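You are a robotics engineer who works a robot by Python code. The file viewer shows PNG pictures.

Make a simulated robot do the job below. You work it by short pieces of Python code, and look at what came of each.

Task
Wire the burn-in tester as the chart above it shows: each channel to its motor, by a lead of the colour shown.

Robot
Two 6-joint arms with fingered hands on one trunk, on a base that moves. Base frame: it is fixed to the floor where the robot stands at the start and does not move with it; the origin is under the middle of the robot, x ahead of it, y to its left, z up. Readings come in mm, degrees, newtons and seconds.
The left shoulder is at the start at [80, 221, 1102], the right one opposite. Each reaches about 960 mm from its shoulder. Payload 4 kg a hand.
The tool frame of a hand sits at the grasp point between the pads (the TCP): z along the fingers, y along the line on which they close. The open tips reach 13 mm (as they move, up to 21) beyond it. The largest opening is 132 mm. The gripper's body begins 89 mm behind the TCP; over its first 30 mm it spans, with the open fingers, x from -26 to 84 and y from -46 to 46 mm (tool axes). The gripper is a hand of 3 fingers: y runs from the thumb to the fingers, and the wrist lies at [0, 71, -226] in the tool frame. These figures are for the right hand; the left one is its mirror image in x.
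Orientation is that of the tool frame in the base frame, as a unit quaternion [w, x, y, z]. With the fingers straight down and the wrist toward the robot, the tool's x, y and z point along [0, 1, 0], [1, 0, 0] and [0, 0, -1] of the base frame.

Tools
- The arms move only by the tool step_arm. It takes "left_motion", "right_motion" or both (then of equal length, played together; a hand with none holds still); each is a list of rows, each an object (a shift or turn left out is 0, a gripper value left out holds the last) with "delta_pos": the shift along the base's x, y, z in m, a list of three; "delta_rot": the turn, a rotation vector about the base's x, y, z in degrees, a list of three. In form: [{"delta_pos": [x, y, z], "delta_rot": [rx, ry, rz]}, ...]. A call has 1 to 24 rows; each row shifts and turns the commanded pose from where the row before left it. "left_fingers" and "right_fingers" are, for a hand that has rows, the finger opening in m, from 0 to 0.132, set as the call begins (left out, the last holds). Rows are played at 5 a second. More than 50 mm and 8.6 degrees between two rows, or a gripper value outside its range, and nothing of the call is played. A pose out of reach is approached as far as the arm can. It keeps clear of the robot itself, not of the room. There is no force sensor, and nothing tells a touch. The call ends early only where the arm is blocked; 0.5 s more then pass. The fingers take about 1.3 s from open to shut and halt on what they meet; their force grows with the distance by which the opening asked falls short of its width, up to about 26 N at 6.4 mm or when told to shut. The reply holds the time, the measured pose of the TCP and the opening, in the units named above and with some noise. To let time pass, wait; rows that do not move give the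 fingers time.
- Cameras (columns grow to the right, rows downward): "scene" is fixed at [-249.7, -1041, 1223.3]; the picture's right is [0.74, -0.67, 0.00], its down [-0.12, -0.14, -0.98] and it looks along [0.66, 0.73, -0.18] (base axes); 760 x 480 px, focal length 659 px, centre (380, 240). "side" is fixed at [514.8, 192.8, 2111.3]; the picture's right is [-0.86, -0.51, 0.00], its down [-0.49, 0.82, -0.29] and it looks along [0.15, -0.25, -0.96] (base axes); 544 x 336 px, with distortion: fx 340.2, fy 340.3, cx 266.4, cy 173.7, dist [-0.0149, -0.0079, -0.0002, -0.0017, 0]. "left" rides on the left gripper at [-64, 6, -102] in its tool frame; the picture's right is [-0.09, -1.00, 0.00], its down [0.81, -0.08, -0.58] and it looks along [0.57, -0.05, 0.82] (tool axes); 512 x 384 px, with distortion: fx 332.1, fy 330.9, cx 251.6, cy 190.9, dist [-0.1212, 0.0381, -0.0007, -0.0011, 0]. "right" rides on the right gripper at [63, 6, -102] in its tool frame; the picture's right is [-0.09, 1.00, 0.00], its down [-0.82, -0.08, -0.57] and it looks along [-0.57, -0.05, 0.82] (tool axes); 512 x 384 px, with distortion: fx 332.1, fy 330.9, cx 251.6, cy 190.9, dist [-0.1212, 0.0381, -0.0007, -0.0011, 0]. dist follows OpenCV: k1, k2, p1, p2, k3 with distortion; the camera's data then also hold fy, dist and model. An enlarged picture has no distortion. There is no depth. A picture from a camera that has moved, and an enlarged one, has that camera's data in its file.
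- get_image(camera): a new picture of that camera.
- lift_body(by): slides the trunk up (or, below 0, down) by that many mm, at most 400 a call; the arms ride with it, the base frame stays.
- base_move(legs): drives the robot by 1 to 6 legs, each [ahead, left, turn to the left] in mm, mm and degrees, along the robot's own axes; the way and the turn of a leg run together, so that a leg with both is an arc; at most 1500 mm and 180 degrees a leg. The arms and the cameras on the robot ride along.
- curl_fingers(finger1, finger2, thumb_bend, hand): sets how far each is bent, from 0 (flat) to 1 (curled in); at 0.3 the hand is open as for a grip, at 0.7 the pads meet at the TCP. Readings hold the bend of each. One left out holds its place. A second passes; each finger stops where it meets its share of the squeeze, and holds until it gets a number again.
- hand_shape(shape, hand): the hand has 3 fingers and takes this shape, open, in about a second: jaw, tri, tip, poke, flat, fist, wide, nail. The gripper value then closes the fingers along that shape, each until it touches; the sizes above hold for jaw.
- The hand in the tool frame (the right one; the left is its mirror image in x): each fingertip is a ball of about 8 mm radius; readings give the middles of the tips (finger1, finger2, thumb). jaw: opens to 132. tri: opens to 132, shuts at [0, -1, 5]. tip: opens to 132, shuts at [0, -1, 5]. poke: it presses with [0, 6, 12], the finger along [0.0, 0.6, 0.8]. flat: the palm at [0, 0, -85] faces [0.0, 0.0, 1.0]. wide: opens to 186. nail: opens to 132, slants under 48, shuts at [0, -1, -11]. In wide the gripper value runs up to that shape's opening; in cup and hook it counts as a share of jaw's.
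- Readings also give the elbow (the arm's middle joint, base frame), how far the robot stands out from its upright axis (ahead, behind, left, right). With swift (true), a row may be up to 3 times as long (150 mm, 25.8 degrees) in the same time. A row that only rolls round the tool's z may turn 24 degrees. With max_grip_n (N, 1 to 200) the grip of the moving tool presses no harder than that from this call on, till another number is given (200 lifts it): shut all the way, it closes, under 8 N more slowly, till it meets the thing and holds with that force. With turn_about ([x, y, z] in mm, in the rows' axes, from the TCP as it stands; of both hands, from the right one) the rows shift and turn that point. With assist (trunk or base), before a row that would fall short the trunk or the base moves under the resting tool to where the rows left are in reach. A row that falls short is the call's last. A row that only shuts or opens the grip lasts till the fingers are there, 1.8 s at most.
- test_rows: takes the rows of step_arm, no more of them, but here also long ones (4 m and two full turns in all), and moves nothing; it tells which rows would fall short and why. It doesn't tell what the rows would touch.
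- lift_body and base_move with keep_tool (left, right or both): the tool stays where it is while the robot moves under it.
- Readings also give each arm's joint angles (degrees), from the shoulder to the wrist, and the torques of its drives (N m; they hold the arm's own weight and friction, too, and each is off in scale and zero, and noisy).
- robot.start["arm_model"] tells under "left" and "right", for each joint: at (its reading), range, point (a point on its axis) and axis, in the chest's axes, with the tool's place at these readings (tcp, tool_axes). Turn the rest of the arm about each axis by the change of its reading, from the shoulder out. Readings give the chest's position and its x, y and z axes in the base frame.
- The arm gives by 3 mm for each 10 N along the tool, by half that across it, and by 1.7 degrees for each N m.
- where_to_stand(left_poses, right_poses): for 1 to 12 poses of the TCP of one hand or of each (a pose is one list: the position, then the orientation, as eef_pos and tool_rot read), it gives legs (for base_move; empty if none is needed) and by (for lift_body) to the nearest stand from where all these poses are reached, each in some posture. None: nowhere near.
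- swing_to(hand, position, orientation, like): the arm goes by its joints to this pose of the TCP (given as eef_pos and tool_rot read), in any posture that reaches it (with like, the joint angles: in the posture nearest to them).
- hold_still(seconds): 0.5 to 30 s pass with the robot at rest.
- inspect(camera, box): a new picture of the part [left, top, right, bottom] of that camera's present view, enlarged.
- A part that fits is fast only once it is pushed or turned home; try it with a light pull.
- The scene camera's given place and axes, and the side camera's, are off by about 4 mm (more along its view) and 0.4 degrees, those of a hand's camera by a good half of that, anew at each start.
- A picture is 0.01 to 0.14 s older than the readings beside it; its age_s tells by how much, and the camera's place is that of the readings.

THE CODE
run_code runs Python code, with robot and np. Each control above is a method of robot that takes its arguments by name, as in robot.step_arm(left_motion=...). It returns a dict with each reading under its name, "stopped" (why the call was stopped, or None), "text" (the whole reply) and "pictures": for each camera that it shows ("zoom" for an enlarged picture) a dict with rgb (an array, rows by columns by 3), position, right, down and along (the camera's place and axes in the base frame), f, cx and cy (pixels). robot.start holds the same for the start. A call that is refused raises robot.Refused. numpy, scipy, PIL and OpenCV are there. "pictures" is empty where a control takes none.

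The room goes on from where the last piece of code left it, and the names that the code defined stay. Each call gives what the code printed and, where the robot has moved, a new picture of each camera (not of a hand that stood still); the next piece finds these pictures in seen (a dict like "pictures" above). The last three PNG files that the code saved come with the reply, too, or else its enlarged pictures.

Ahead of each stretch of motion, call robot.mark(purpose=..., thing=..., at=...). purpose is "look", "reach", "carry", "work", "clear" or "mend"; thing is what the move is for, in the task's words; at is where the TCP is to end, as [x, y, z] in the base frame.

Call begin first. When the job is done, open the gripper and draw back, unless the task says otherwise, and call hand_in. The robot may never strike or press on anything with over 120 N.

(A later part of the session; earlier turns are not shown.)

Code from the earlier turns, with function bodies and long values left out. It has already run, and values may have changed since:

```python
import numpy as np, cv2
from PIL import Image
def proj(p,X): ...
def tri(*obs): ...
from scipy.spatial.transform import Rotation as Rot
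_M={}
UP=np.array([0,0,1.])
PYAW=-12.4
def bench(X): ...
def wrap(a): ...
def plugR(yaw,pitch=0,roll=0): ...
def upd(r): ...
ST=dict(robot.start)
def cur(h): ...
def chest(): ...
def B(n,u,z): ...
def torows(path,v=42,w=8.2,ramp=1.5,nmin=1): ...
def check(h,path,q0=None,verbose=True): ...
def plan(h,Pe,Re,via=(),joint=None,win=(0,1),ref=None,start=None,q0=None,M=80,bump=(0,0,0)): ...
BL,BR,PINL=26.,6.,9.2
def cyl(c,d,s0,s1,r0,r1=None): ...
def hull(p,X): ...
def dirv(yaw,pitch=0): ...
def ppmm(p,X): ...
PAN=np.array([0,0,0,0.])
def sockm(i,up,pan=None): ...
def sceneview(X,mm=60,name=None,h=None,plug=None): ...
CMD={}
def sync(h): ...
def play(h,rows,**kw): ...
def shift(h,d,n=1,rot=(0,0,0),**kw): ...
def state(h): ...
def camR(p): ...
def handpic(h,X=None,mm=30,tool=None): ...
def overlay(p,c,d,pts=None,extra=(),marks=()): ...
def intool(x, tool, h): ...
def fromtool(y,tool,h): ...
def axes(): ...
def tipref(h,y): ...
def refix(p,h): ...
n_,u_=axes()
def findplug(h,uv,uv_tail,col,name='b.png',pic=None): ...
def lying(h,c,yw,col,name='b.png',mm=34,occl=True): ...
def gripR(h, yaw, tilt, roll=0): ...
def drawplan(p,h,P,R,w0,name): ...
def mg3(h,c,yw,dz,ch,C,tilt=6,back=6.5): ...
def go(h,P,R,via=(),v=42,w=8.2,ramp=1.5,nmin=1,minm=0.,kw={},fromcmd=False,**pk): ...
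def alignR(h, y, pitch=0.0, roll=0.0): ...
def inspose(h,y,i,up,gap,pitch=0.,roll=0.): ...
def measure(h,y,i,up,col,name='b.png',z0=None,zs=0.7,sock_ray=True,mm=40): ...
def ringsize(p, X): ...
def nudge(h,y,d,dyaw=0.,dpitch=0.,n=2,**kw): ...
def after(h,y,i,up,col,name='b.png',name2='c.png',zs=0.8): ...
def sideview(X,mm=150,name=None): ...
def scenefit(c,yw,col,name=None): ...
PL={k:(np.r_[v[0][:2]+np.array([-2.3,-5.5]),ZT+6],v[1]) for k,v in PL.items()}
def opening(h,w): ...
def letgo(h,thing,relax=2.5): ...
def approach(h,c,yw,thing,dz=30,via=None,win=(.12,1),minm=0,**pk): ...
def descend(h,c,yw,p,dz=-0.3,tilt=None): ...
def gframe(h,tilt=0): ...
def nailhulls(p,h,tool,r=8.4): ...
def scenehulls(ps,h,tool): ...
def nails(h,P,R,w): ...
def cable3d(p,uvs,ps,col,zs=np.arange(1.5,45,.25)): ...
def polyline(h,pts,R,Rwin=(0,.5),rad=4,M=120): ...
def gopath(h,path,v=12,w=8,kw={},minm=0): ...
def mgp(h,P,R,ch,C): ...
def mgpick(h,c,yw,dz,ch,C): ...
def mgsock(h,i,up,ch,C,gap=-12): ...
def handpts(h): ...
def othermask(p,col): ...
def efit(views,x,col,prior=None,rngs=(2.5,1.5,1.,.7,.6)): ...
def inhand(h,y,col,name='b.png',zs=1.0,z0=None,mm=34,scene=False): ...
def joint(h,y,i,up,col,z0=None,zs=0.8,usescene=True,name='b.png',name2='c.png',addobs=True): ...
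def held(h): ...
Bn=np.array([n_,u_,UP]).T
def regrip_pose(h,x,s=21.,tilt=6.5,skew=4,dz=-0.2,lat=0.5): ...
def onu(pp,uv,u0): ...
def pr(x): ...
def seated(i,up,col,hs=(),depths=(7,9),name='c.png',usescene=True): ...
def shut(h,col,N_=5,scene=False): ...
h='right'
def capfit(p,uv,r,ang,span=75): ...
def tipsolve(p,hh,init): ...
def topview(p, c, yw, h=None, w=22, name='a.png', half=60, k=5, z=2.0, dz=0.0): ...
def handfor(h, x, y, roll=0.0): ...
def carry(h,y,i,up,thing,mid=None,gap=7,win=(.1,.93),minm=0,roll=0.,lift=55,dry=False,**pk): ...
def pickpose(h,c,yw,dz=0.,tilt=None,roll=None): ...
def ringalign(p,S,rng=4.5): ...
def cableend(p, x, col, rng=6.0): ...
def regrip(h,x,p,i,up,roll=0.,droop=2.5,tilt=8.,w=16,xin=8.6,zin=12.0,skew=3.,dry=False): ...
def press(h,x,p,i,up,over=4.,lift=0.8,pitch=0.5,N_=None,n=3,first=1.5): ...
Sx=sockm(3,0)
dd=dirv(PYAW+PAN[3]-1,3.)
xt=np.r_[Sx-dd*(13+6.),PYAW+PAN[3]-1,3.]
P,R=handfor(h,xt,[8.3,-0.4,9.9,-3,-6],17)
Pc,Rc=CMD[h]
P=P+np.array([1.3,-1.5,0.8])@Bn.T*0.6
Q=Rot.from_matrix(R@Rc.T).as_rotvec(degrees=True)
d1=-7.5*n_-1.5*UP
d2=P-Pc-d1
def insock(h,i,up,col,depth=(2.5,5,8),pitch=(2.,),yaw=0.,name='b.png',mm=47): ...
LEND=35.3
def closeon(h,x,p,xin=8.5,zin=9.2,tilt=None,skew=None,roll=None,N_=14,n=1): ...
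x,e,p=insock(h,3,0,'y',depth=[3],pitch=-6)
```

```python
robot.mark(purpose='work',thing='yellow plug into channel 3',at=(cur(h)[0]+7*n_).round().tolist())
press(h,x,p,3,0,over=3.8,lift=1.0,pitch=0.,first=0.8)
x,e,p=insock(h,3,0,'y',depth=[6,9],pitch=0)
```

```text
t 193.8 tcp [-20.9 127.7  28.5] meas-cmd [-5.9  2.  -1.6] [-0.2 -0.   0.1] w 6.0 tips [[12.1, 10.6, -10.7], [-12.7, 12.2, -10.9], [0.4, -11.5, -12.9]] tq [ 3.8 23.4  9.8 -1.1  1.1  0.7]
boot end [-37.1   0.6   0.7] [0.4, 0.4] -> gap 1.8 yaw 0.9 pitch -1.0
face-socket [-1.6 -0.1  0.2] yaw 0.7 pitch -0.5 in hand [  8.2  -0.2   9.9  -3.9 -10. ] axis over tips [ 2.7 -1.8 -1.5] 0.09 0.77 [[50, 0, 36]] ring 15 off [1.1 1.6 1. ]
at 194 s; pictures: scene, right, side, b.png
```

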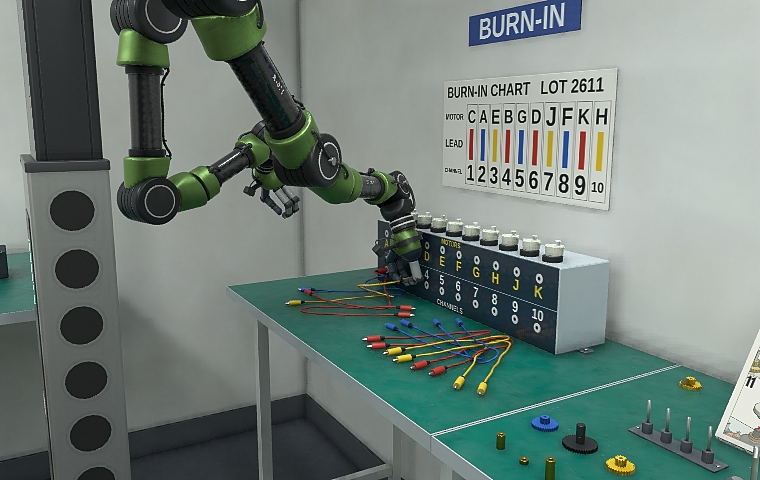

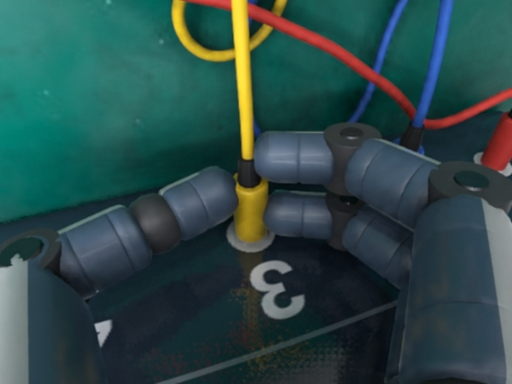

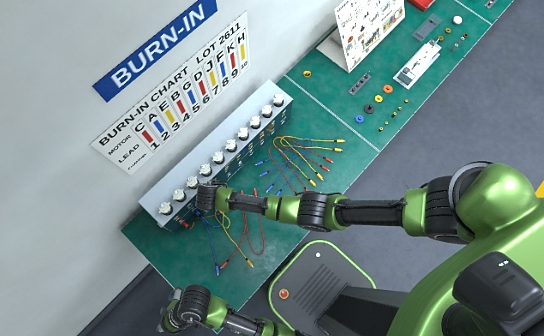

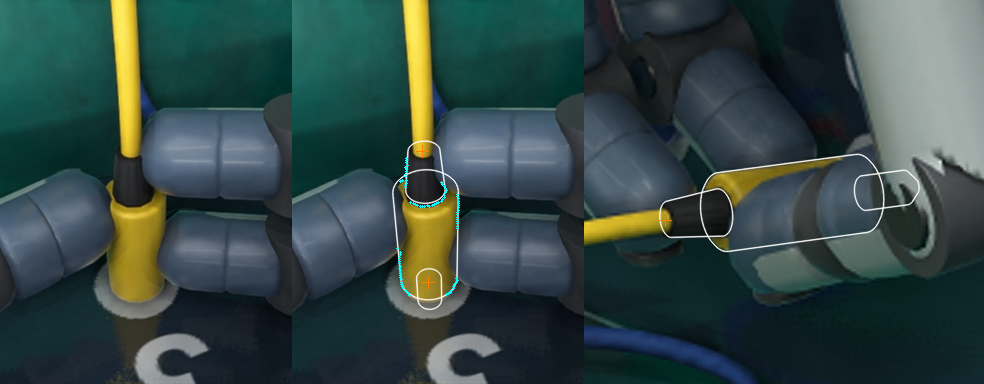

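```python
shift(h,3.2*n_-0.4*u_+0.4*UP,1);state(h)
x,e,p=insock(h,3,0,'y',depth=[8,9],pitch=0)
```

```text
t 194.5 tcp [-18.9 127.6  30. ] meas-cmd [-7.1  2.4 -0.5] [-0.2  0.1  0.1] w 6.0 tips [[12.1, 10.6, -10.7], [-12.7, 12.2, -10.9], [0.4, -11.5, -12.9]] tq [ 4.8 24.8 10.5 -1.4  1.6  0.9]
boot end [-35.6   0.5   0.5] [0.4, 0.4] -> gap 0.4 yaw 0.8 pitch -0.8
face-socket [-0.2 -0.   0.2] yaw 0.2 pitch -0.2 in hand [ 7.9 -0.3 10.  -4.3 -9.3] axis over tips [ 2.6 -1.7 -1.5] 0.1 0.74 [[53, 0, 37]] ring 15 off [0.5 1.8 0.1]
at 195 s; pictures: scene, side, b.png
```

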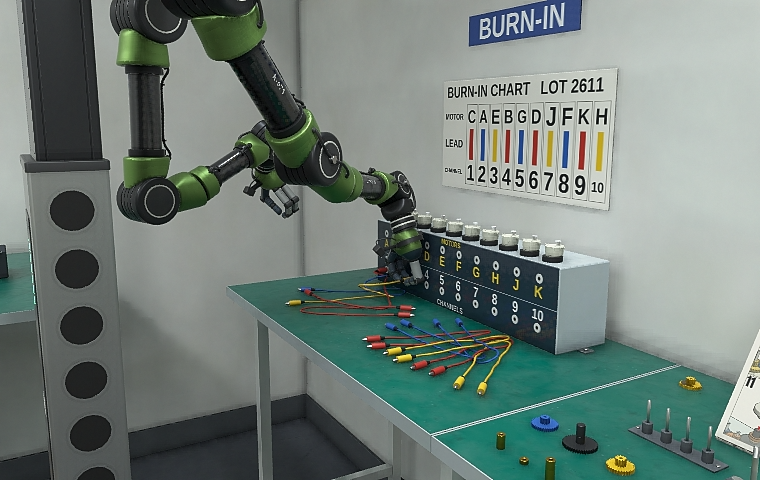

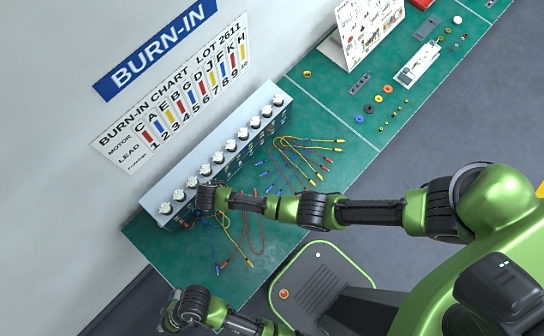

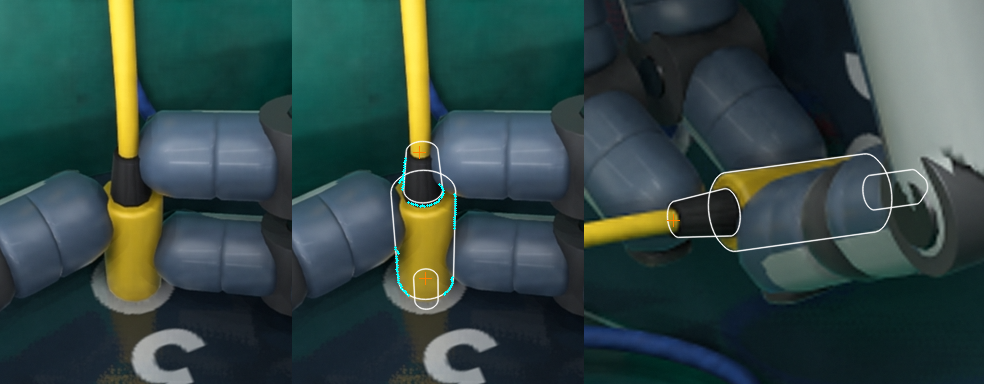

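```python
shift(h,-8.6*n_+0.3*UP,2);state(h)
x,e,p=insock(h,3,0,'y',depth=[8,9],pitch=0,name=None)
c,yw=scenefit(*PL['r3'][:2],'r');pside=sideview(c,90);topview(pside,c,yw,h,name='a.png')
ch,C=chest();print([[mgpick(h,c,yw,d,ch+UP*dz,C) for d in (0,25)] for dz in (0,15,30)],[[mgp(h,*inspose(h,np.array([8,-.8,8,-4,-1.5]),4,0,g,0,rl),ch+UP*dz,C) for rl in (0,8,15) for g in (6,-9)] for dz in (0,15,30)])
```

```text
t 195.4 tcp [-20.3 126.6  29.3] meas-cmd [ 0.1  1.3 -1.5] [-0.1 -0.1 -0.2] w 5.9 tips [[12.1, 10.6, -10.7], [-11.9, 11.1, -9.7], [0.4, -11.5, -12.9]] tq [-0.2 18.8  8.   0.4 -0.6 -0.3]
boot end [-36.1   0.5   2.1] [0.2, 0.2] -> gap 0.8 yaw 0.8 pitch -3.3
face-socket [-0.  -0.2  0.2] yaw -0.3 pitch -2.8 in hand [ 10.4  -0.6   7.6  -5.5 -12. ] axis over tips [ 1.7 -2.4 -3. ] 0.08 0.88 [[49, 0, 35]] ring 15 off [0.7 2.2 0.3]
scene: plug [-82.8 236.1   8.7] yaw -46.6 0.1 0.83 [[152, 47, 30]]
[[4, -2], [10, 1], [-99, 6]] [[20, 15, 21, 24, 22, 25], [21, -99, 24, 28, 25, 28], [-99, -99, 28, 17, 29, 32]]
at 195 s; pictures: scene, side, a.png
```

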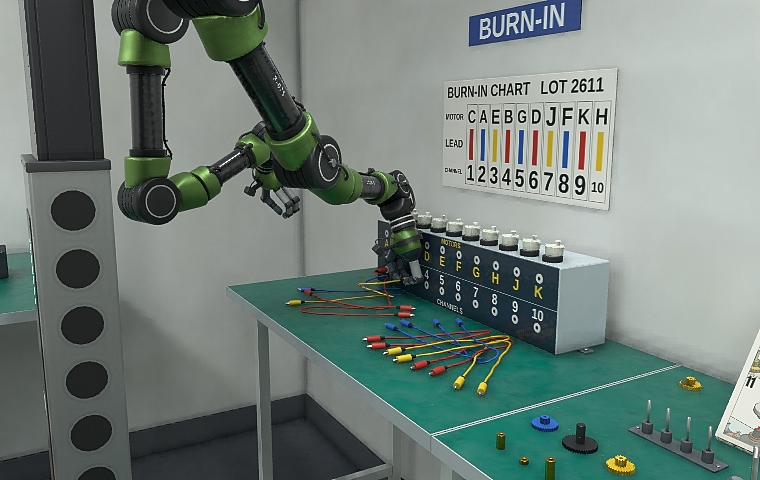

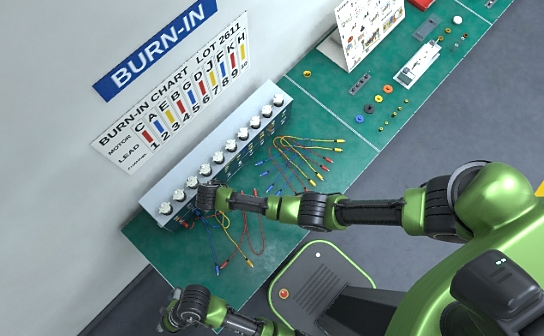

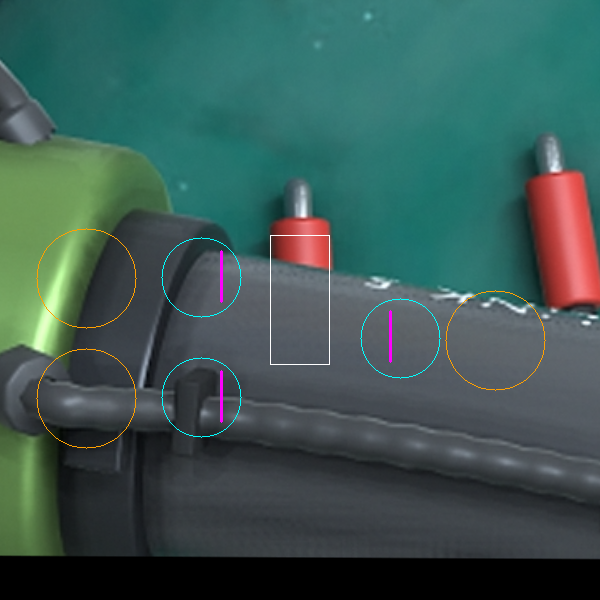

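```python
ch,C=chest();print(ch)
names=['y6','y5','r8','r7','y4','y3','r6','r5','b4','b3','b5']
print('     ',names,'| low 5..10 | up 4..10')
for du in (0,80,160):
  for z in (1433,1470,1510,1540):
    c2_=np.r_[ch[:2],z]+u_*du
    pk=[min(mgpick('right',*PL[k][:2],d,c2_,C) for d in (0,25)) for k in names]
    lo=[min(mgp('right',*inspose('right',np.array([8,-.8,8,-4,tl]),i,0,g),c2_,C) for g,tl in((6,-1.5),(-9,-8))) for i in range(5,11)]
    up_=[min(mgp('right',*inspose('right',np.array([8,-.8,8,-4,tl]),i,1,g),c2_,C) for g,tl in((6,-1.5),(-9,-5))) for i in range(4,11)]
    print(du,z,pk,lo,up_)
```

```text
[ 221.1  114.4 1434.4]
      ['y6', 'y5', 'r8', 'r7', 'y4', 'y3', 'r6', 'r5', 'b4', 'b3', 'b5'] | low 5..10 | up 4..10
0 1433 [-14, -15, -7, -3, 8, 11, 22, 26, 4, 2, 27] [17, 18, 21, 24, 28, 33] [4, 4, 6, 9, 12, 16, 21]
0 1470 [-7, -8, -1, 1, 13, 16, 27, 31, 5, 3, 30] [25, 24, 26, 29, 33, 38] [9, 9, 10, 13, 16, 21, 25]
0 1510 [0, -1, 4, 7, 18, 21, 32, 36, 6, 4, 34] [-99, 30, 33, 36, 40, 45] [16, 15, 16, 18, 22, 26, 30]
0 1540 [7, 4, 9, 12, 22, 25, 36, 40, 7, 5, 37] [-99, -99, 24, 32, 35, 33] [21, 20, 20, 22, 26, 30, 35]
80 1433 [-15, -14, -2, 2, 16, 20, 33, 36, 19, 16, 38] [22, 18, 18, 20, 23, 27] [8, 4, 4, 5, 8, 11, 15]
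80 1470 [-9, -8, 2, 7, 21, 25, 37, 40, 21, 18, 42] [-99, 26, 24, 25, 28, 32] [-99, 10, 9, 10, 12, 15, 19]
80 1510 [-1, -1, 8, 13, 26, 30, 42, 46, 24, 21, 46] [-99, -99, 25, 33, 35, 39] [-99, 17, 15, 15, 17, 21, 24]
80 1540 [4, 4, 13, 17, 30, 34, 46, 50, 27, 24, 51] [-99, -99, -99, 18, 31, 34] [-99, -99, 20, 20, 22, 25, 29]
160 1433 [-13, -10, 4, 11, 26, 29, 40, 43, 31, 28, 48] [-99, -99, 18, 18, 19, 22] [-99, 11, 5, 4, 5, 7, 10]
160 1470 [-7, -4, 9, 15, 31, 34, 46, 48, 34, 31, 52] [-99, -99, 20, 24, 25, 27] [-99, -99, 11, 9, 9, 11, 14]
160 1510 [0, 1, 15, 21, 36, 39, 52, 54, 38, 34, 51] [-99, -99, -99, 16, 33, 34] [-99, -99, 20, 15, 15, 17, 19]
160 1540 [4, 6, 19, 25, 40, 43, 56, 58, 41, 38, 40] [-99, -99, -99, -99, -99, 29] [-99, -99, -99, 21, 20, 21, 24]
at 195 s; pictures: none, as the robot has not moved
```

```python
sideview(B(-120,520,0),105,'a.png');sceneview(B(-150,530,5),60,'b.png');sceneview(B(-70,520,5),55,'c.png')
```

```text
at 195 s; pictures: a.png, b.png, c.png
```

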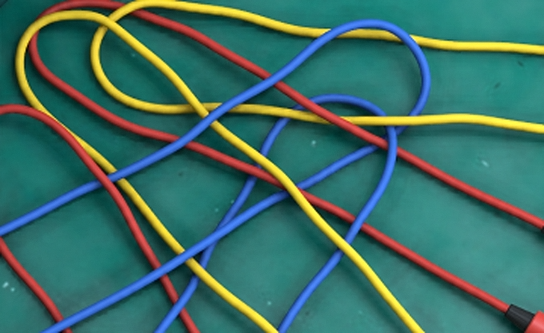

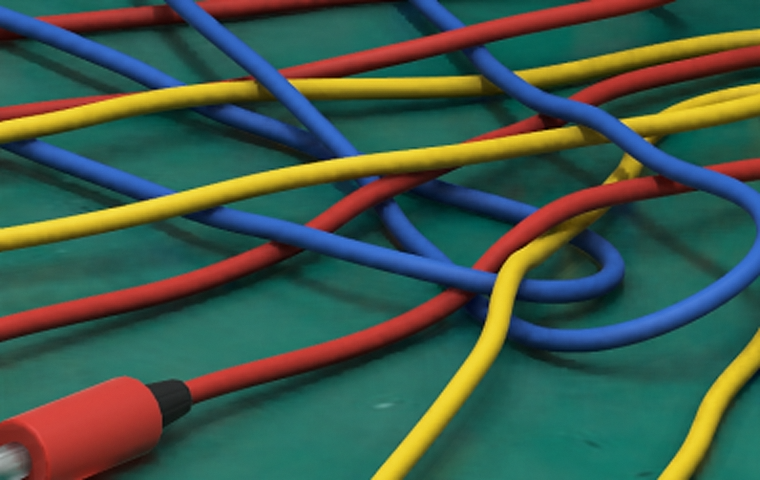

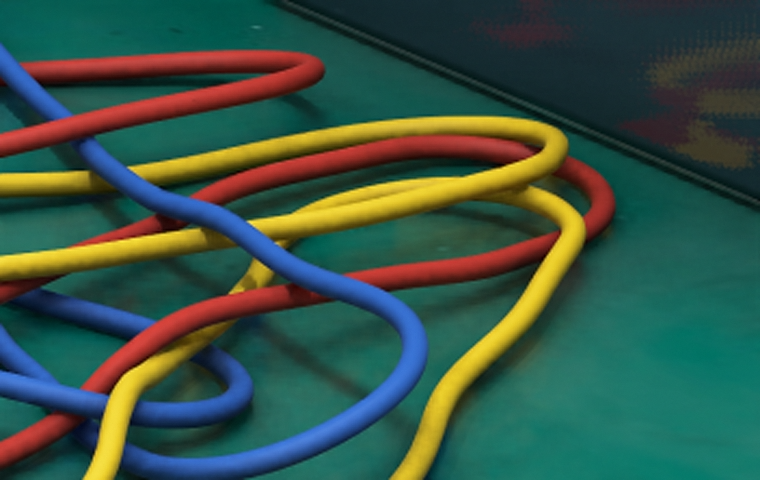

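```python
def release(h,thing,w=22,back=25,up=60,side=0.):
    n_,u_=axes();P,R=CMD[h];zz=-R[:,2]
    robot.mark(purpose='clear',thing=thing,at=(P+UP*up-back*n_).round().tolist())
    a=zz*9;b=zz*17-2*n_;rest=UP*up-back*n_+side*u_-a-b
    play(h,[{'delta_pos':list(v/1000)} for v in (1.0*n_,a,b,rest*.55,rest*.45)],**opening(h,w));state(h)
release(h,'yellow plug in channel 3',back=45,up=70,side=45)
seated(3,0,'y',[h],name='b.png')
robot.mark(purpose='reach',thing='yellow lead for channel 10',at=PL['y6'][0].round().tolist())
r=upd(robot.lift_body(by=112));sync(h);sync('left');print(chest()[0])
c,yw=scenefit(*PL['y6'][:2],'y','a.png');print(wrap(PL['y6'][1]-PYAW))
```

```text
t 196.9 tcp [-68.  171.4  99.4] meas-cmd [-3.6  1.2 -1.4] [-0.1 -0.3 -0.1] w 22.1 tips [[12.1, 19.0, -10.6], [-11.8, 19.1, -10.8], [-0.8, -19.3, -11.4]] tq [ 1.8 15.9  8.1 -0.1 -0.1 -0.1]
3 0 y face-socket [ 0.1 -0.2  0.6] yaw 0.2 pitch -3.2 0.06 1.0 [[73, 0, 16], [123, 0, 50]]
[ 220.   114.2 1545.3]
scene: plug [-218.1  676.     8.7] yaw -137.6 0.06 0.97 [[109, 51, 0]]
-136.9496971597996
at 199 s; pictures: scene, right, left, side, b.png, a.png
```

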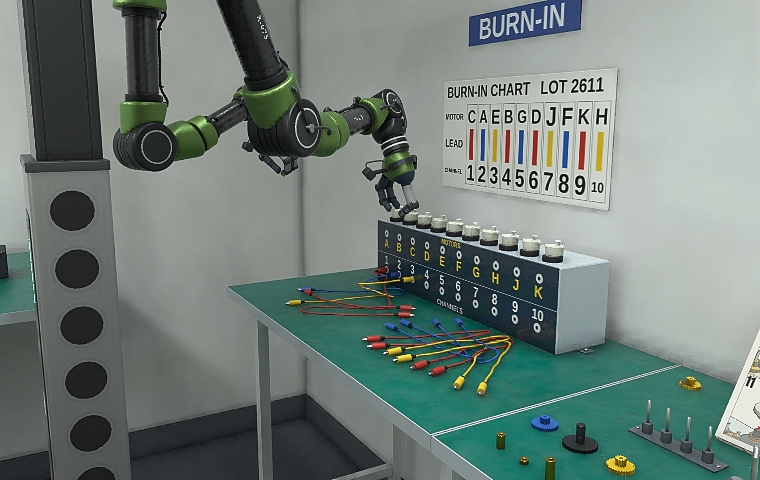

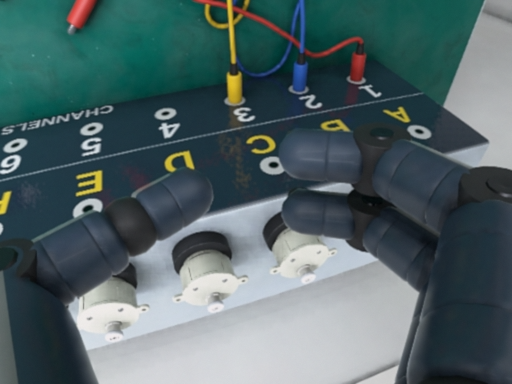

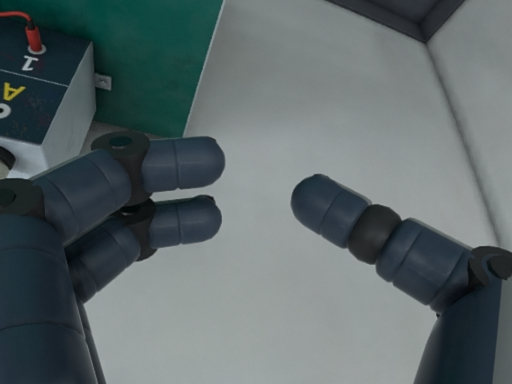

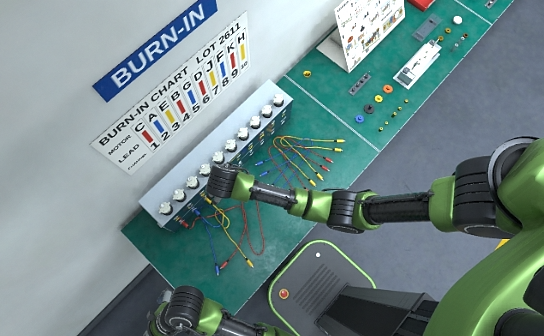

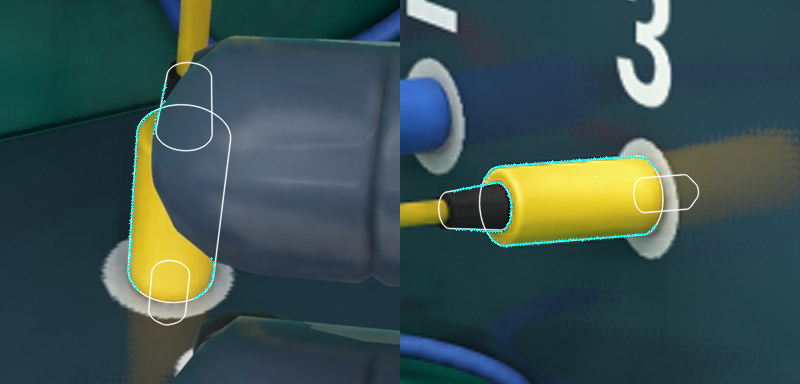

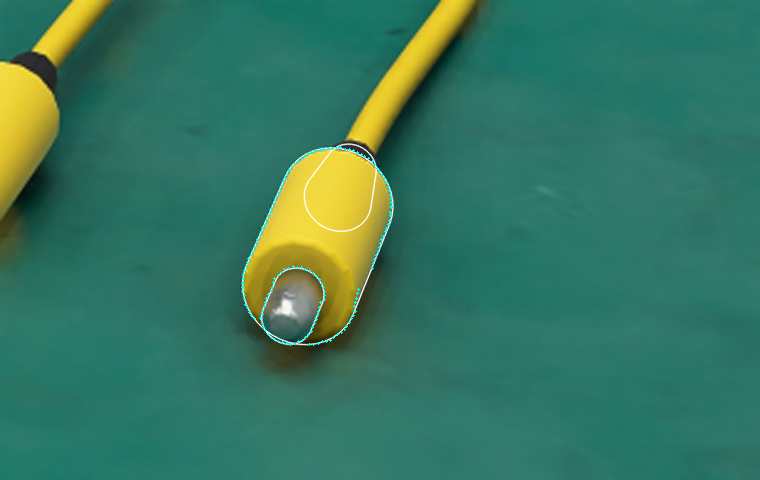

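```python
def approach(h,c,yw,thing,dz=28,via=None,win=(.05,1),minm=0,dry=False,w=22,tilt=None,roll=None,purpose='reach',**pk):
    P,R=pickpose(h,c,yw,dz,tilt,roll);Pc,Rc=cur(h);X0=Pc+Rc@gframe(h)[1];n_,u_=axes()
    if via is None: via=[X0*.5+P*.5+UP*40,P+UP*50]
    if dry:
        path=plan(h,P,R,via=via,win=win,**pk);check(h,path);print([bench(path[k][0]).round().tolist() for k in range(0,81,10)],len(torows(path)));return
    robot.mark(purpose=purpose,thing=thing,at=pickpose(h,c,yw)[0].round().tolist())
    go(h,P,R,via=via,win=win,minm=minm,kw=opening(h,w),**pk)
approach(h,c,yw,'',dry=True,via=[B(-120,400,170),B(-200,660,90)])
```

```text
margins [ 71.3  64.9  41.1 139.7   8.2 110. ] |J6|min 103.0 elbow z 1170.0 hand low 62 panel 67 q end [  35.7   24.2   43.1    6.7 -106.8   12. ]
[[-69.0, 171.0, 214.0], [-88.0, 257.0, 194.0], [-109.0, 343.0, 172.0], [-131.0, 426.0, 148.0], [-152.0, 503.0, 123.0], [-172.0, 569.0, 98.0], [-190.0, 621.0, 74.0], [-203.0, 657.0, 50.0], [-212.0, 671.0, 29.0]] 21
at 199 s; pictures: none, as the robot has not moved
```

```python
approach(h,c,yw,'yellow lead for channel 10',via=[B(-120,400,170),B(-200,660,90)])
c,yw,p=lying(h,c,yw,'y',name=None);topview(p['full'],c,yw,h,name='a.png',k=4)
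```

```text
margins [ 71.3  64.9  41.1 139.7   8.2 110. ] |J6|min 103.0 elbow z 1170.0 hand low 62 panel 67 q end [  35.7   24.2   43.1    6.7 -106.8   12. ]
t 203.5 tcp [-211.6  672.7   23.5] meas-cmd [ 0.8  1.3 -2.4] [-0.   0.3 -0.1] w 22.1 tips [[12.1, 19.0, -10.6], [-11.8, 19.1, -10.8], [-0.8, -19.3, -11.4]] tq [ 1.1 15.   6.4  0.1 -0.6 -0.1]
plug [-215.8  674.5    8.7] yaw -137.3 {'med': 0.06, 'inl': 0.95, 'n': [[144, 17, 55]], 'sd': [0.1, 0.05, 0.14, 0.2, 0.37]}
at 204 s; pictures: scene, right, side, a.png
```

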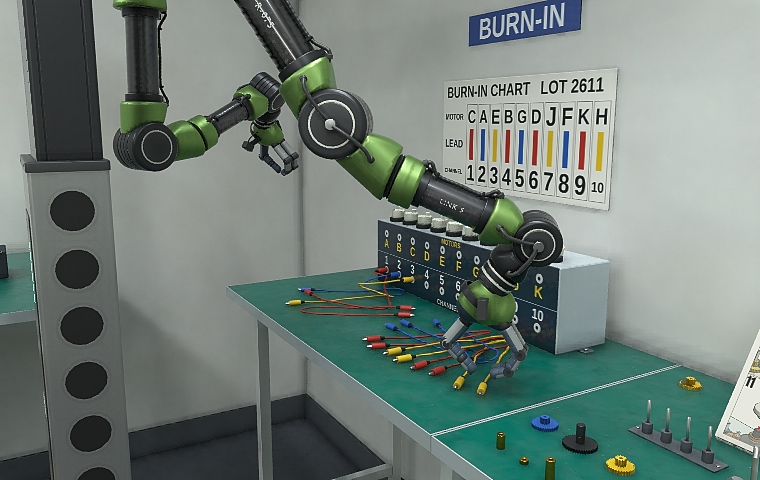

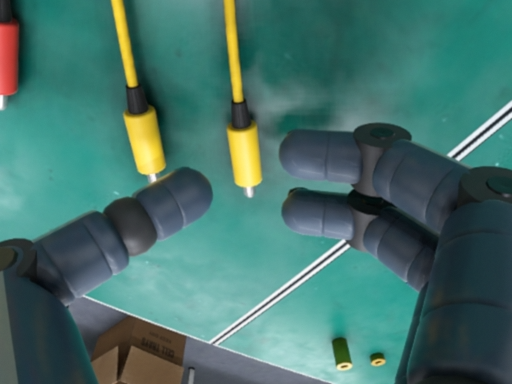

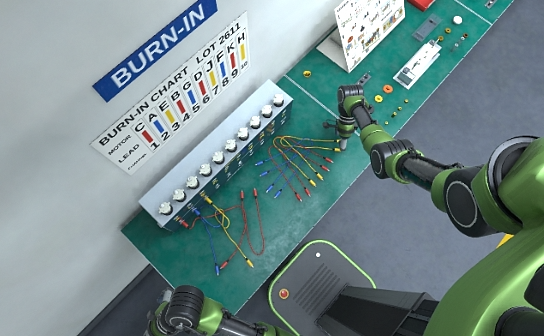

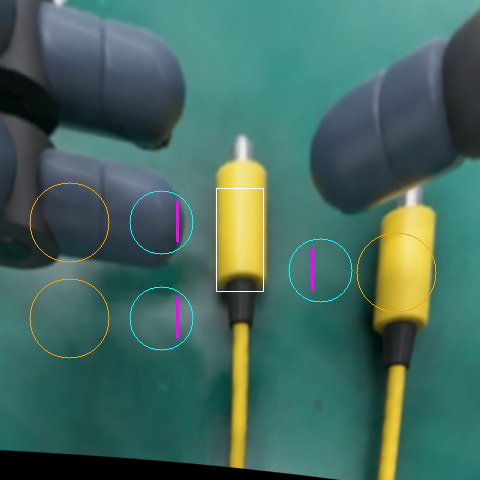

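```python
descend(h,c,yw,p,dz=-0.9)
c2_,yw2_,p2=lying(h,c,yw,'y',name=None);print(intool(np.r_[c2_,yw2_,0],p2['tool'],h));sceneview(c,30,'c.png')
```

```text
margins [ 71.5  91.1  24.5 157.4   9.  159.9] |J6|min 97.0 elbow z 1221.0 hand low 35 panel 134 q end [ 35.3  30.6  26.5   6.4 -96.6  10.9]
t 205.8 tcp [-209.7  668.9   -3.1] meas-cmd [ 0.4 -0.9 -0.1] [ 0.  -0.3 -0.4] w 22.1 tips [[12.1, 19.0, -10.6], [-11.8, 19.1, -10.8], [-0.8, -19.3, -11.4]] tq [ 0.5 15.1  5.4  0.5 -0.3 -0.1]
plug [-216.1  673.9    8.6] yaw -137.6 {'med': 0.08, 'inl': 0.97, 'n': [[137, 11, 46]], 'sd': [0.13, 0.07, 0.14, 0.23, 0.34]}
[ 7.7  0.1  8.4 -0.1 -1.1]
at 206 s; pictures: scene, right, side, c.png
```

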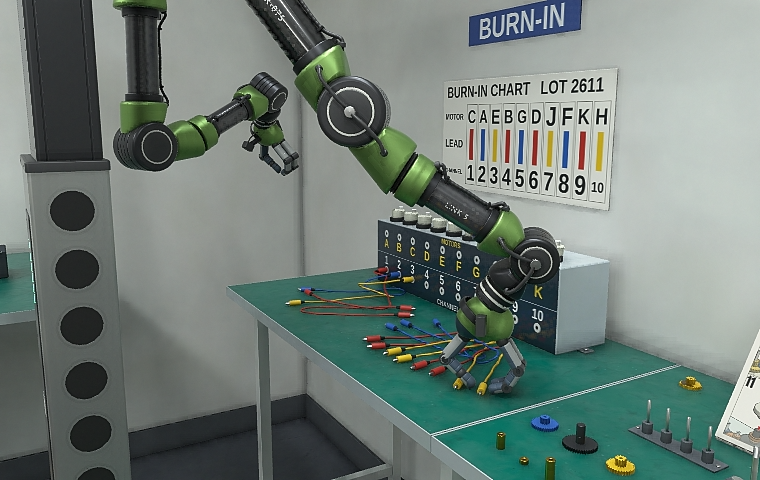

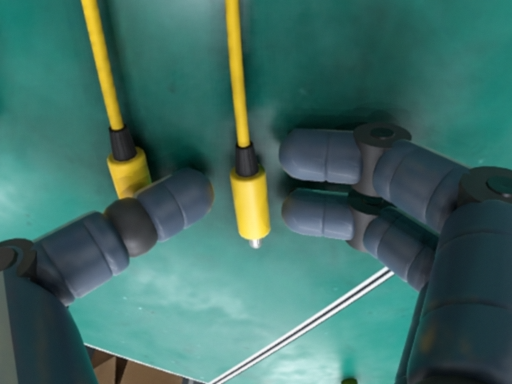

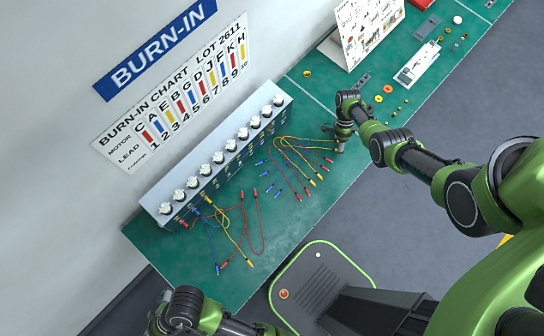

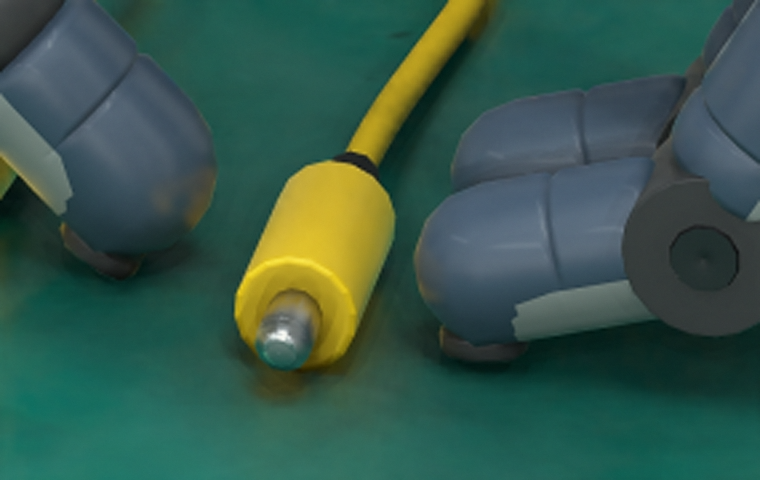

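```python
shift(h,-0.9*UP,1,max_grip_n=5,**opening(h,0));state(h)
y,x,p=inhand(h,[7.7,-0.5,8.4,-3,-1.2],'y',scene=False);sceneview(c,30,'c.png')
kwc=dict(mid=[B(-190,720,110),B(-130,620,90)],lift=55,win=(.1,.9))
carry(h,y,10,0,'',dry=True,**kwc)
```

```text
t 207.0 tcp [-210.6  668.7   -2.3] meas-cmd [-0.4 -1.1  1.6] [ 0.  -0.3 -0.4] w 6.0 tips [[12.6, 10.0, -11.2], [-12.0, 10.7, -9.9], [-0.2, -11.9, -11.7]] tq [ 1.4 14.9  5.9  0.1 -0.3 -0.1]
in hand [ 8.1 -1.4  8.9 -5.5 -2.3] {'med': 0.06, 'inl': 0.96, 'n': [[65, 13, 29]], 'sd': [0.43, 0.19, 0.55, 0.31, 0.62]} world [-216.6  672.9    7. ] pitch -1.2
margins [ 71.7  82.7  11.2 118.6   1.1  90.9] |J6|min 62.0 elbow z 1236.0 hand low 34 panel 5 q end [  6.4  29.3  35.2 -45.4 -61.8 -79.7]
[-217.  674.    8.] -143 -1 | [-215.  676.   45.] -141 1 | [-206.  680.   67.] -128 -2 | [-185.  675.   79.] -107 -8 | [-153.  654.   80.] -80 -12 | [-117.  620.   70.] -49 -14 | [-82. 586.  56.] -22 -14 | [-52. 566.  44.] -3 -12 | [-28. 563.  42.] 0 0 | 22 rows
at 207 s; pictures: scene, right, side, b.png, c.png
```

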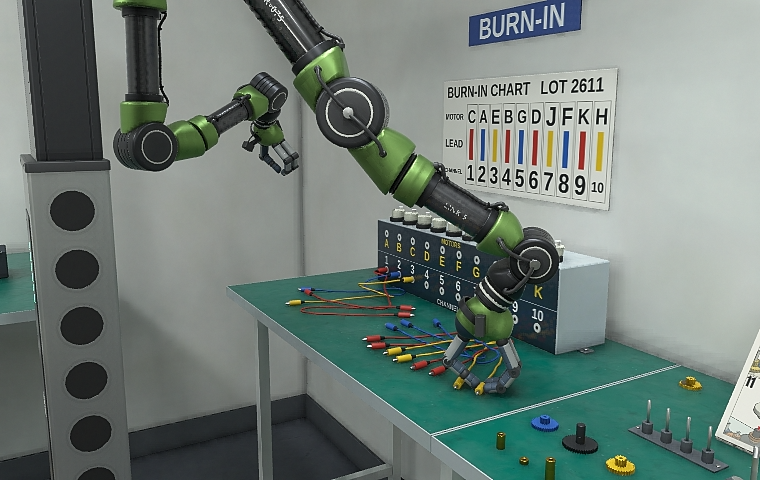

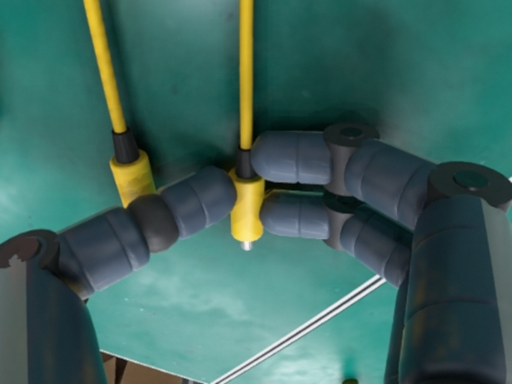

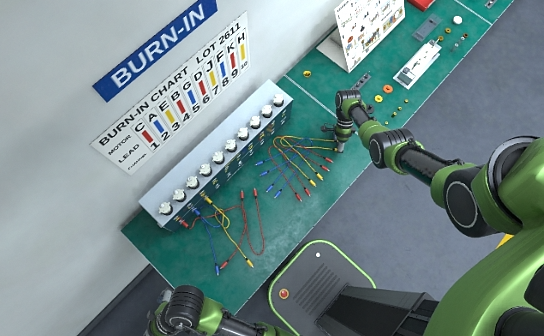

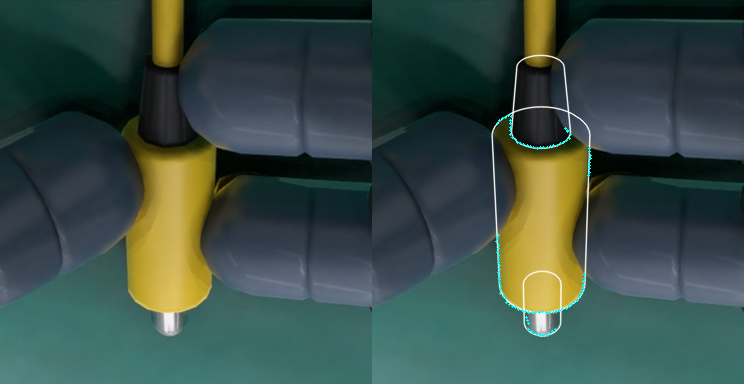

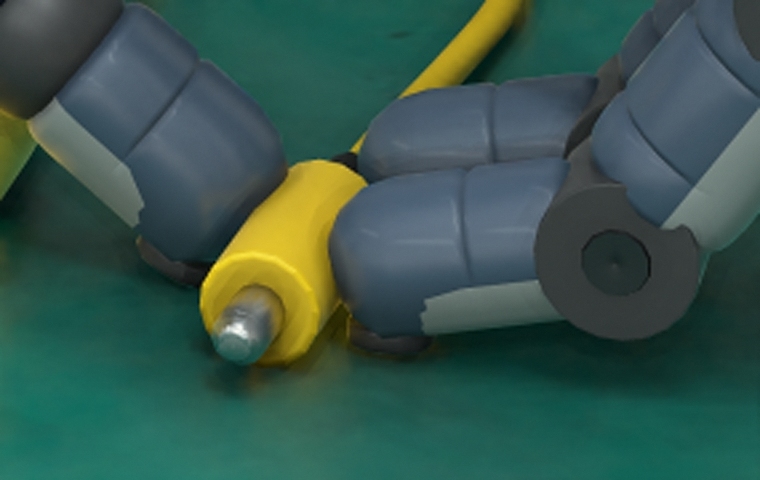

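```python
def carry(h,y,i,up,thing,mid=None,gap=6,win=(.1,1),minm=2,roll=0.,lift=50,dry=False,pre=32,pitch=0.5,v=32,**pk):
    n_,u_=axes();P,R=inspose(h,y,i,up,gap,pitch,roll);ref=gframe(h)[1];Pc,Rc=CMD[h];X0=Pc+Rc@ref
    P1=P-pre*n_+4*UP;X1=P1+R@ref
    if mid is None: mid=[(X0+X1)/2+UP*50-20*n_]
    via=[X0+UP*lift,X0+UP*(lift+5)]+list(mid)+[X1-28*n_+UP*8]
    path=plan(h,P1,R,via=via,start=CMD[h],win=win,**pk)
    path+=[(P1+(P-P1)*s*np.array([1,1,0])+UP*(P-P1)[2]*(1-(1-s)**2),R) for s in np.linspace(0,1,13)[1:]]
    Q=check(h,path);rows=torows(path,v=v,ramp=2)
    if dry:
        for k in range(0,81,10):
            xk=fromtool(y,path[k],h);print(bench(xk[:3]).round(),round(wrap(xk[3]-PYAW)),round(xk[4]),end=' | ')
        print(len(rows),'rows');return
    assert Q is not None;m=_M[h];assert np.minimum(Q-m['lo'],m['hi']-Q)[len(Q)//10:].min()>minm
    robot.mark(purpose='carry',thing=thing,at=(P+(gap+PINL)*n_).round().tolist())
    play(h,rows);state(h);print('held',held(h))
y=np.array([8.2,-1.4,8.6,-5.5,-2.])
kwc=dict(mid=[B(-190,720,100),B(-140,630,90)],lift=45,win=(.08,1))
carry(h,y,10,0,'',dry=True,**kwc);carry(h,y,10,0,'',dry=True,bump=(0,6,0),**kwc)
```

```text
margins [ 71.8  82.4  11.2 118.6   3.7  87.1] |J6|min 62.0 elbow z 1206.0 hand low 34 panel 11 q end [  6.4  29.3  35.3 -45.4 -61.6 -79.6]
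[-217.  674.    8.] -143 -1 | [-216.  676.   35.] -140 1 | [-210.  681.   54.] -128 -3 | [-197.  682.   68.] -112 -8 | [-175.  673.   76.] -90 -13 | [-146.  648.   76.] -64 -16 | [-114.  613.   67.] -37 -18 | [-83. 579.  54.] -14 -17 | [-59. 563.  45.] 0 1 | 23 rows
margins [ 71.8  82.4  11.2 118.6   3.1  87.1] |J6|min 62.0 elbow z 1206.0 hand low 34 panel 11 q end [  6.4  29.3  35.3 -45.4 -61.6 -79.6]
[-217.  674.    8.] -143 -1 | [-216.  676.   35.] -140 1 | [-210.  681.   54.] -128 -3 | [-197.  682.   68.] -111 -8 | [-175.  673.   76.] -89 -13 | [-146.  648.   76.] -62 -16 | [-114.  613.   67.] -36 -17 | [-83. 578.  54.] -14 -17 | [-59. 563.  45.] 0 1 | 24 rows
at 207 s; pictures: none, as the robot has not moved
```

```python
carry(h,y,10,0,'yellow lead to channel 10',**kwc)
y,e,p,x=joint(h,y,10,0,'y',zs=1.2)
```

```text
margins [ 71.8  82.4  11.2 118.6   3.7  87.1] |J6|min 62.0 elbow z 1206.0 hand low 34 panel 11 q end [  6.4  29.3  35.3 -45.4 -61.6 -79.6]
t 213.3 tcp [-32.4 560.7  30.7] meas-cmd [ 2.2 -1.3  1. ] [ 0.3  0.4 -0.4] w 5.7 tips [[12.6, 10.0, -11.2], [-12.0, 10.7, -9.9], [-0.2, -11.9, -11.7]] tq [ 1.6 17.4  6.9 -0.4 -0.1 -0. ]
held True
hole r 3.12 38 pose off [0.6 1.6 0.8] ring [9.12, 0.19, -0.16] 101 depth by ring 1.2
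hand  in hand [ 8.9 -1.6  7.6 -5.4 -0.3] tip-socket [-4.3 -2.3 -0.3] yaw -0.2 pitch 1.6 0.04 0.96 [[71, 16, 40]]
joint in hand [ 8.9 -1.6  7.6 -5.5 -0.2] tip-socket [-4.4 -2.3 -0.2] yaw -0.2 pitch 1.8 0.05 0.92 [[72, 15, 40], [6, 0, 9]]
at 213 s; pictures: scene, right, side, c.png, b.png
```

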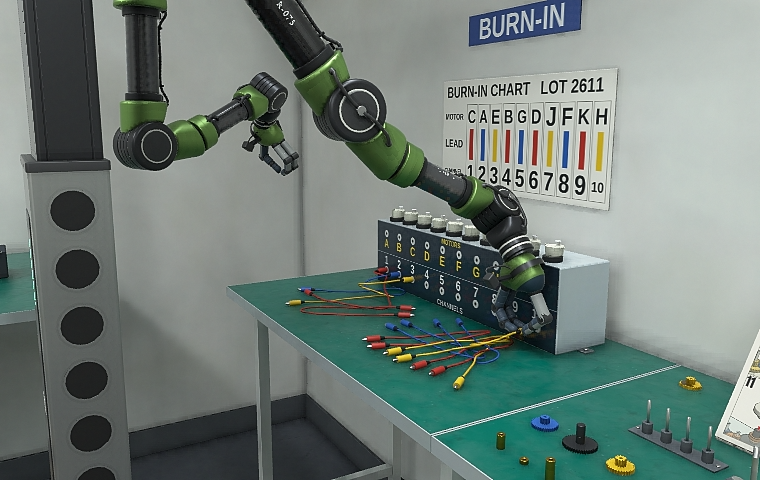

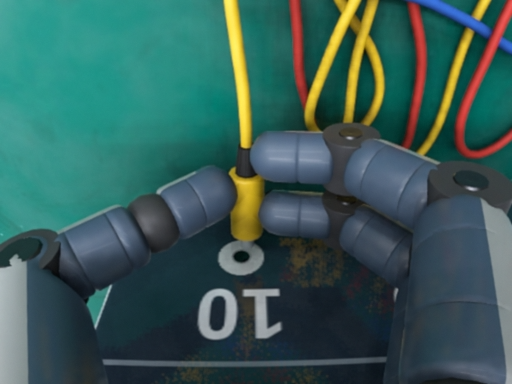

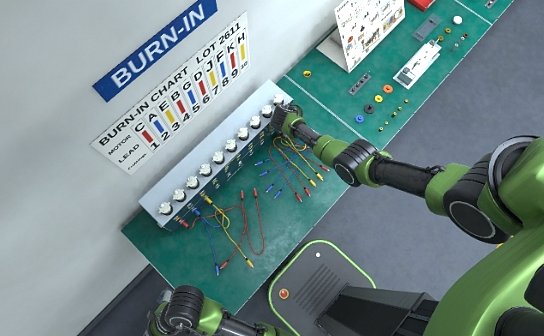

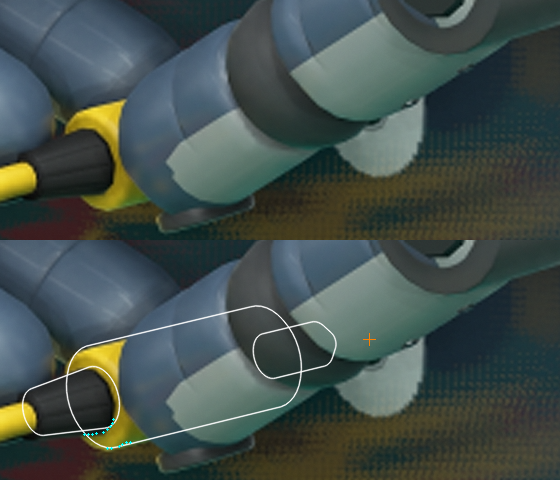

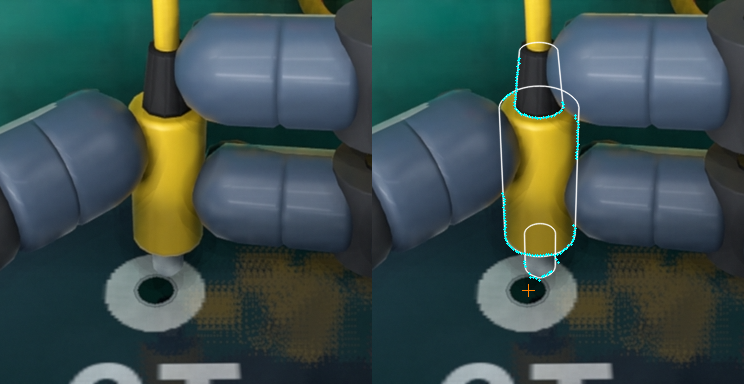

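```python
def start(h,y,e,x,thing,depth=5.8,lift=0.7,N_=6.5,pitch=1.):
    n_,u_=axes();P,R=CMD[h];t=R@tipref(h,y);robot.mark(purpose='work',thing=thing,at=(P+(PINL-e[0])*n_).round().tolist())
    dy=-wrap(x[3]-PYAW-PAN[3]);dp=pitch-x[4];dy=dy if abs(dy)>1 else 0;dp=dp if abs(dp)>1.2 else 0
    Q=Rot.from_rotvec(UP*dy+u_*dp,degrees=True);a=max(0.,-e[0]-3.)
    d0=a*n_-e[1]*u_+(0.2-e[2])*UP+t-Q.apply(t);rest=(-e[0]-a+depth)*n_+(lift-0.2)*UP
    rows=[{'delta_pos':list(d0/1000),'delta_rot':list(Q.as_rotvec(degrees=True))}]+[{'delta_pos':list(rest*f/1000)} for f in (.2,.4,.4)]
    play(h,rows,max_grip_n=N_);state(h)
start(h,y,e,x,'yellow plug into channel 10')
x,e,p=insock(h,10,0,'y',depth=[2,4],pitch=3)
```

```text
t 214.7 tcp [-25.5 563.1  30. ] meas-cmd [-1.  -1.2 -0.6] [ 0.3  0.4 -0.4] w 5.3 tips [[12.6, 10.0, -11.2], [-12.0, 10.7, -9.9], [-0.2, -11.9, -11.7]] tq [ 1.6 20.4  8.2 -0.5  0.6  0.3]
boot end [-42.2  -0.7  -3.2] [0.4, 0.4] -> gap 7.0 yaw -0.9 pitch 4.3
face-socket [-6.6 -0.1 -0.4] yaw -1.1 pitch 4.5 in hand [ 8.3 -1.4  7.2 -6.2  2.5] axis over tips [-4.9 -2.5 -4.8] 0.1 0.95 [[55, 0, 36]] ring 18 off [0.4 1.2 0.4]
at 215 s; pictures: scene, right, side, b.png
```

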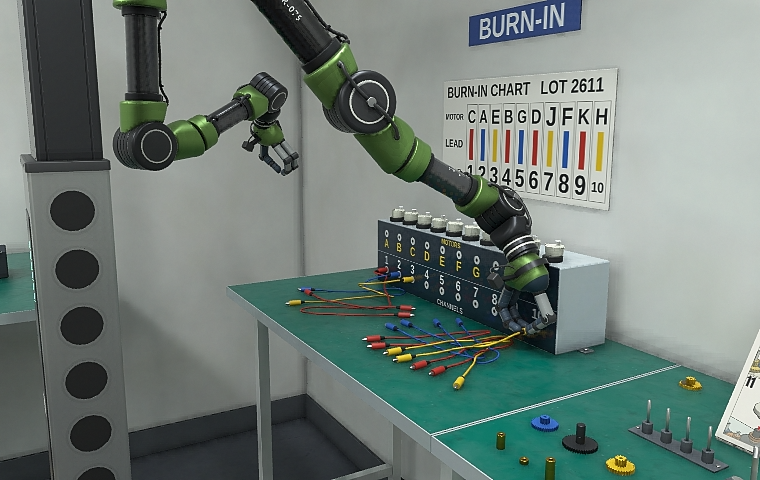

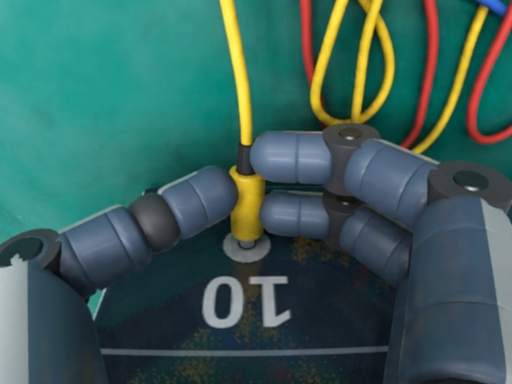

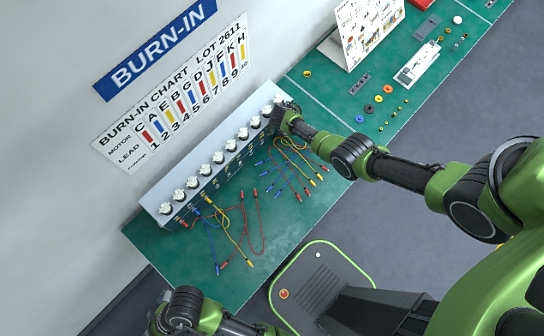

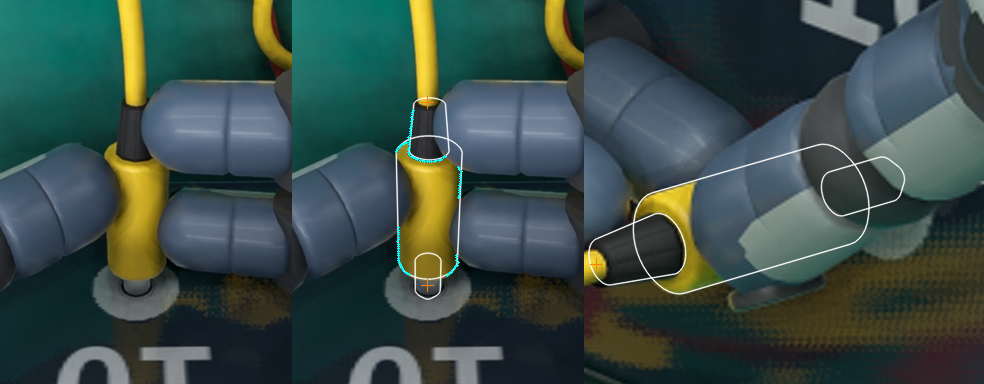

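```python
BIAS={'right':Bn@np.array([1.6,-2.7,0.2]),'left':np.zeros(3)}
def regrip(h,x,p,i,up,roll=0.,droop=2.,tilt=6.5,w=15,xin=8.5,zin=9.5,skew=4.):
    n_,u_=axes();S=sockm(i,up);m=1 if h=='left' else -1
    L=np.linalg.norm(S-x[:3]);pit=x[4]+droop;x2=np.r_[S-0.3*UP-dirv(x[3],pit)*L,x[3],pit]
    P,R=handfor(h,x2,[xin,0.4*m,zin,skew*m,-tilt],roll)
    path=plan(h,P-BIAS[h],R,start=CMD[h],ref=np.array([0,0,-11.]),joint=False);check(h,path)
    play(h,torows(path,v=10,w=6,ramp=1,nmin=2),**opening(h,w));state(h);return x2
x2=regrip(h,x,p,10,0)
x,e,p=insock(h,10,0,'y',depth=[2.6],pitch=7)
```

```text
margins [100.1  89.5  27.  116.2  55.9  95.4] |J6|min 56.0 elbow z 1217.0 hand low 62 panel 1 q end [  6.9  23.5  42.7 -47.8 -56.4 -71.1]
t 215.9 tcp [-24.9 563.1  25.1] meas-cmd [ 0.9 -2.   0.1] [ 0.4  0.2 -0.2] w 14.6 tips [[12.1, 15.3, -11.0], [-12.6, 16.1, -9.9], [-0.7, -16.1, -12.1]] tq [ 1.2 14.7  7.8 -0.3 -0.1 -0.1]
boot end [-41.4   0.   -4.7] [0.5, 0.5] -> gap 6.3 yaw 0.0 pitch 6.5
face-socket [-6.1 -0.1 -0.6] yaw 0.2 pitch 6.6 in hand [ 8.9 -0.7 10.2 -2.6 -6. ] axis over tips [ 1.4 -0.1 -1. ] 0.08 0.82 [[117, 0, 55]] ring 18 off [0.  0.9 0.1]
at 216 s; pictures: scene, right, side, b.png
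```

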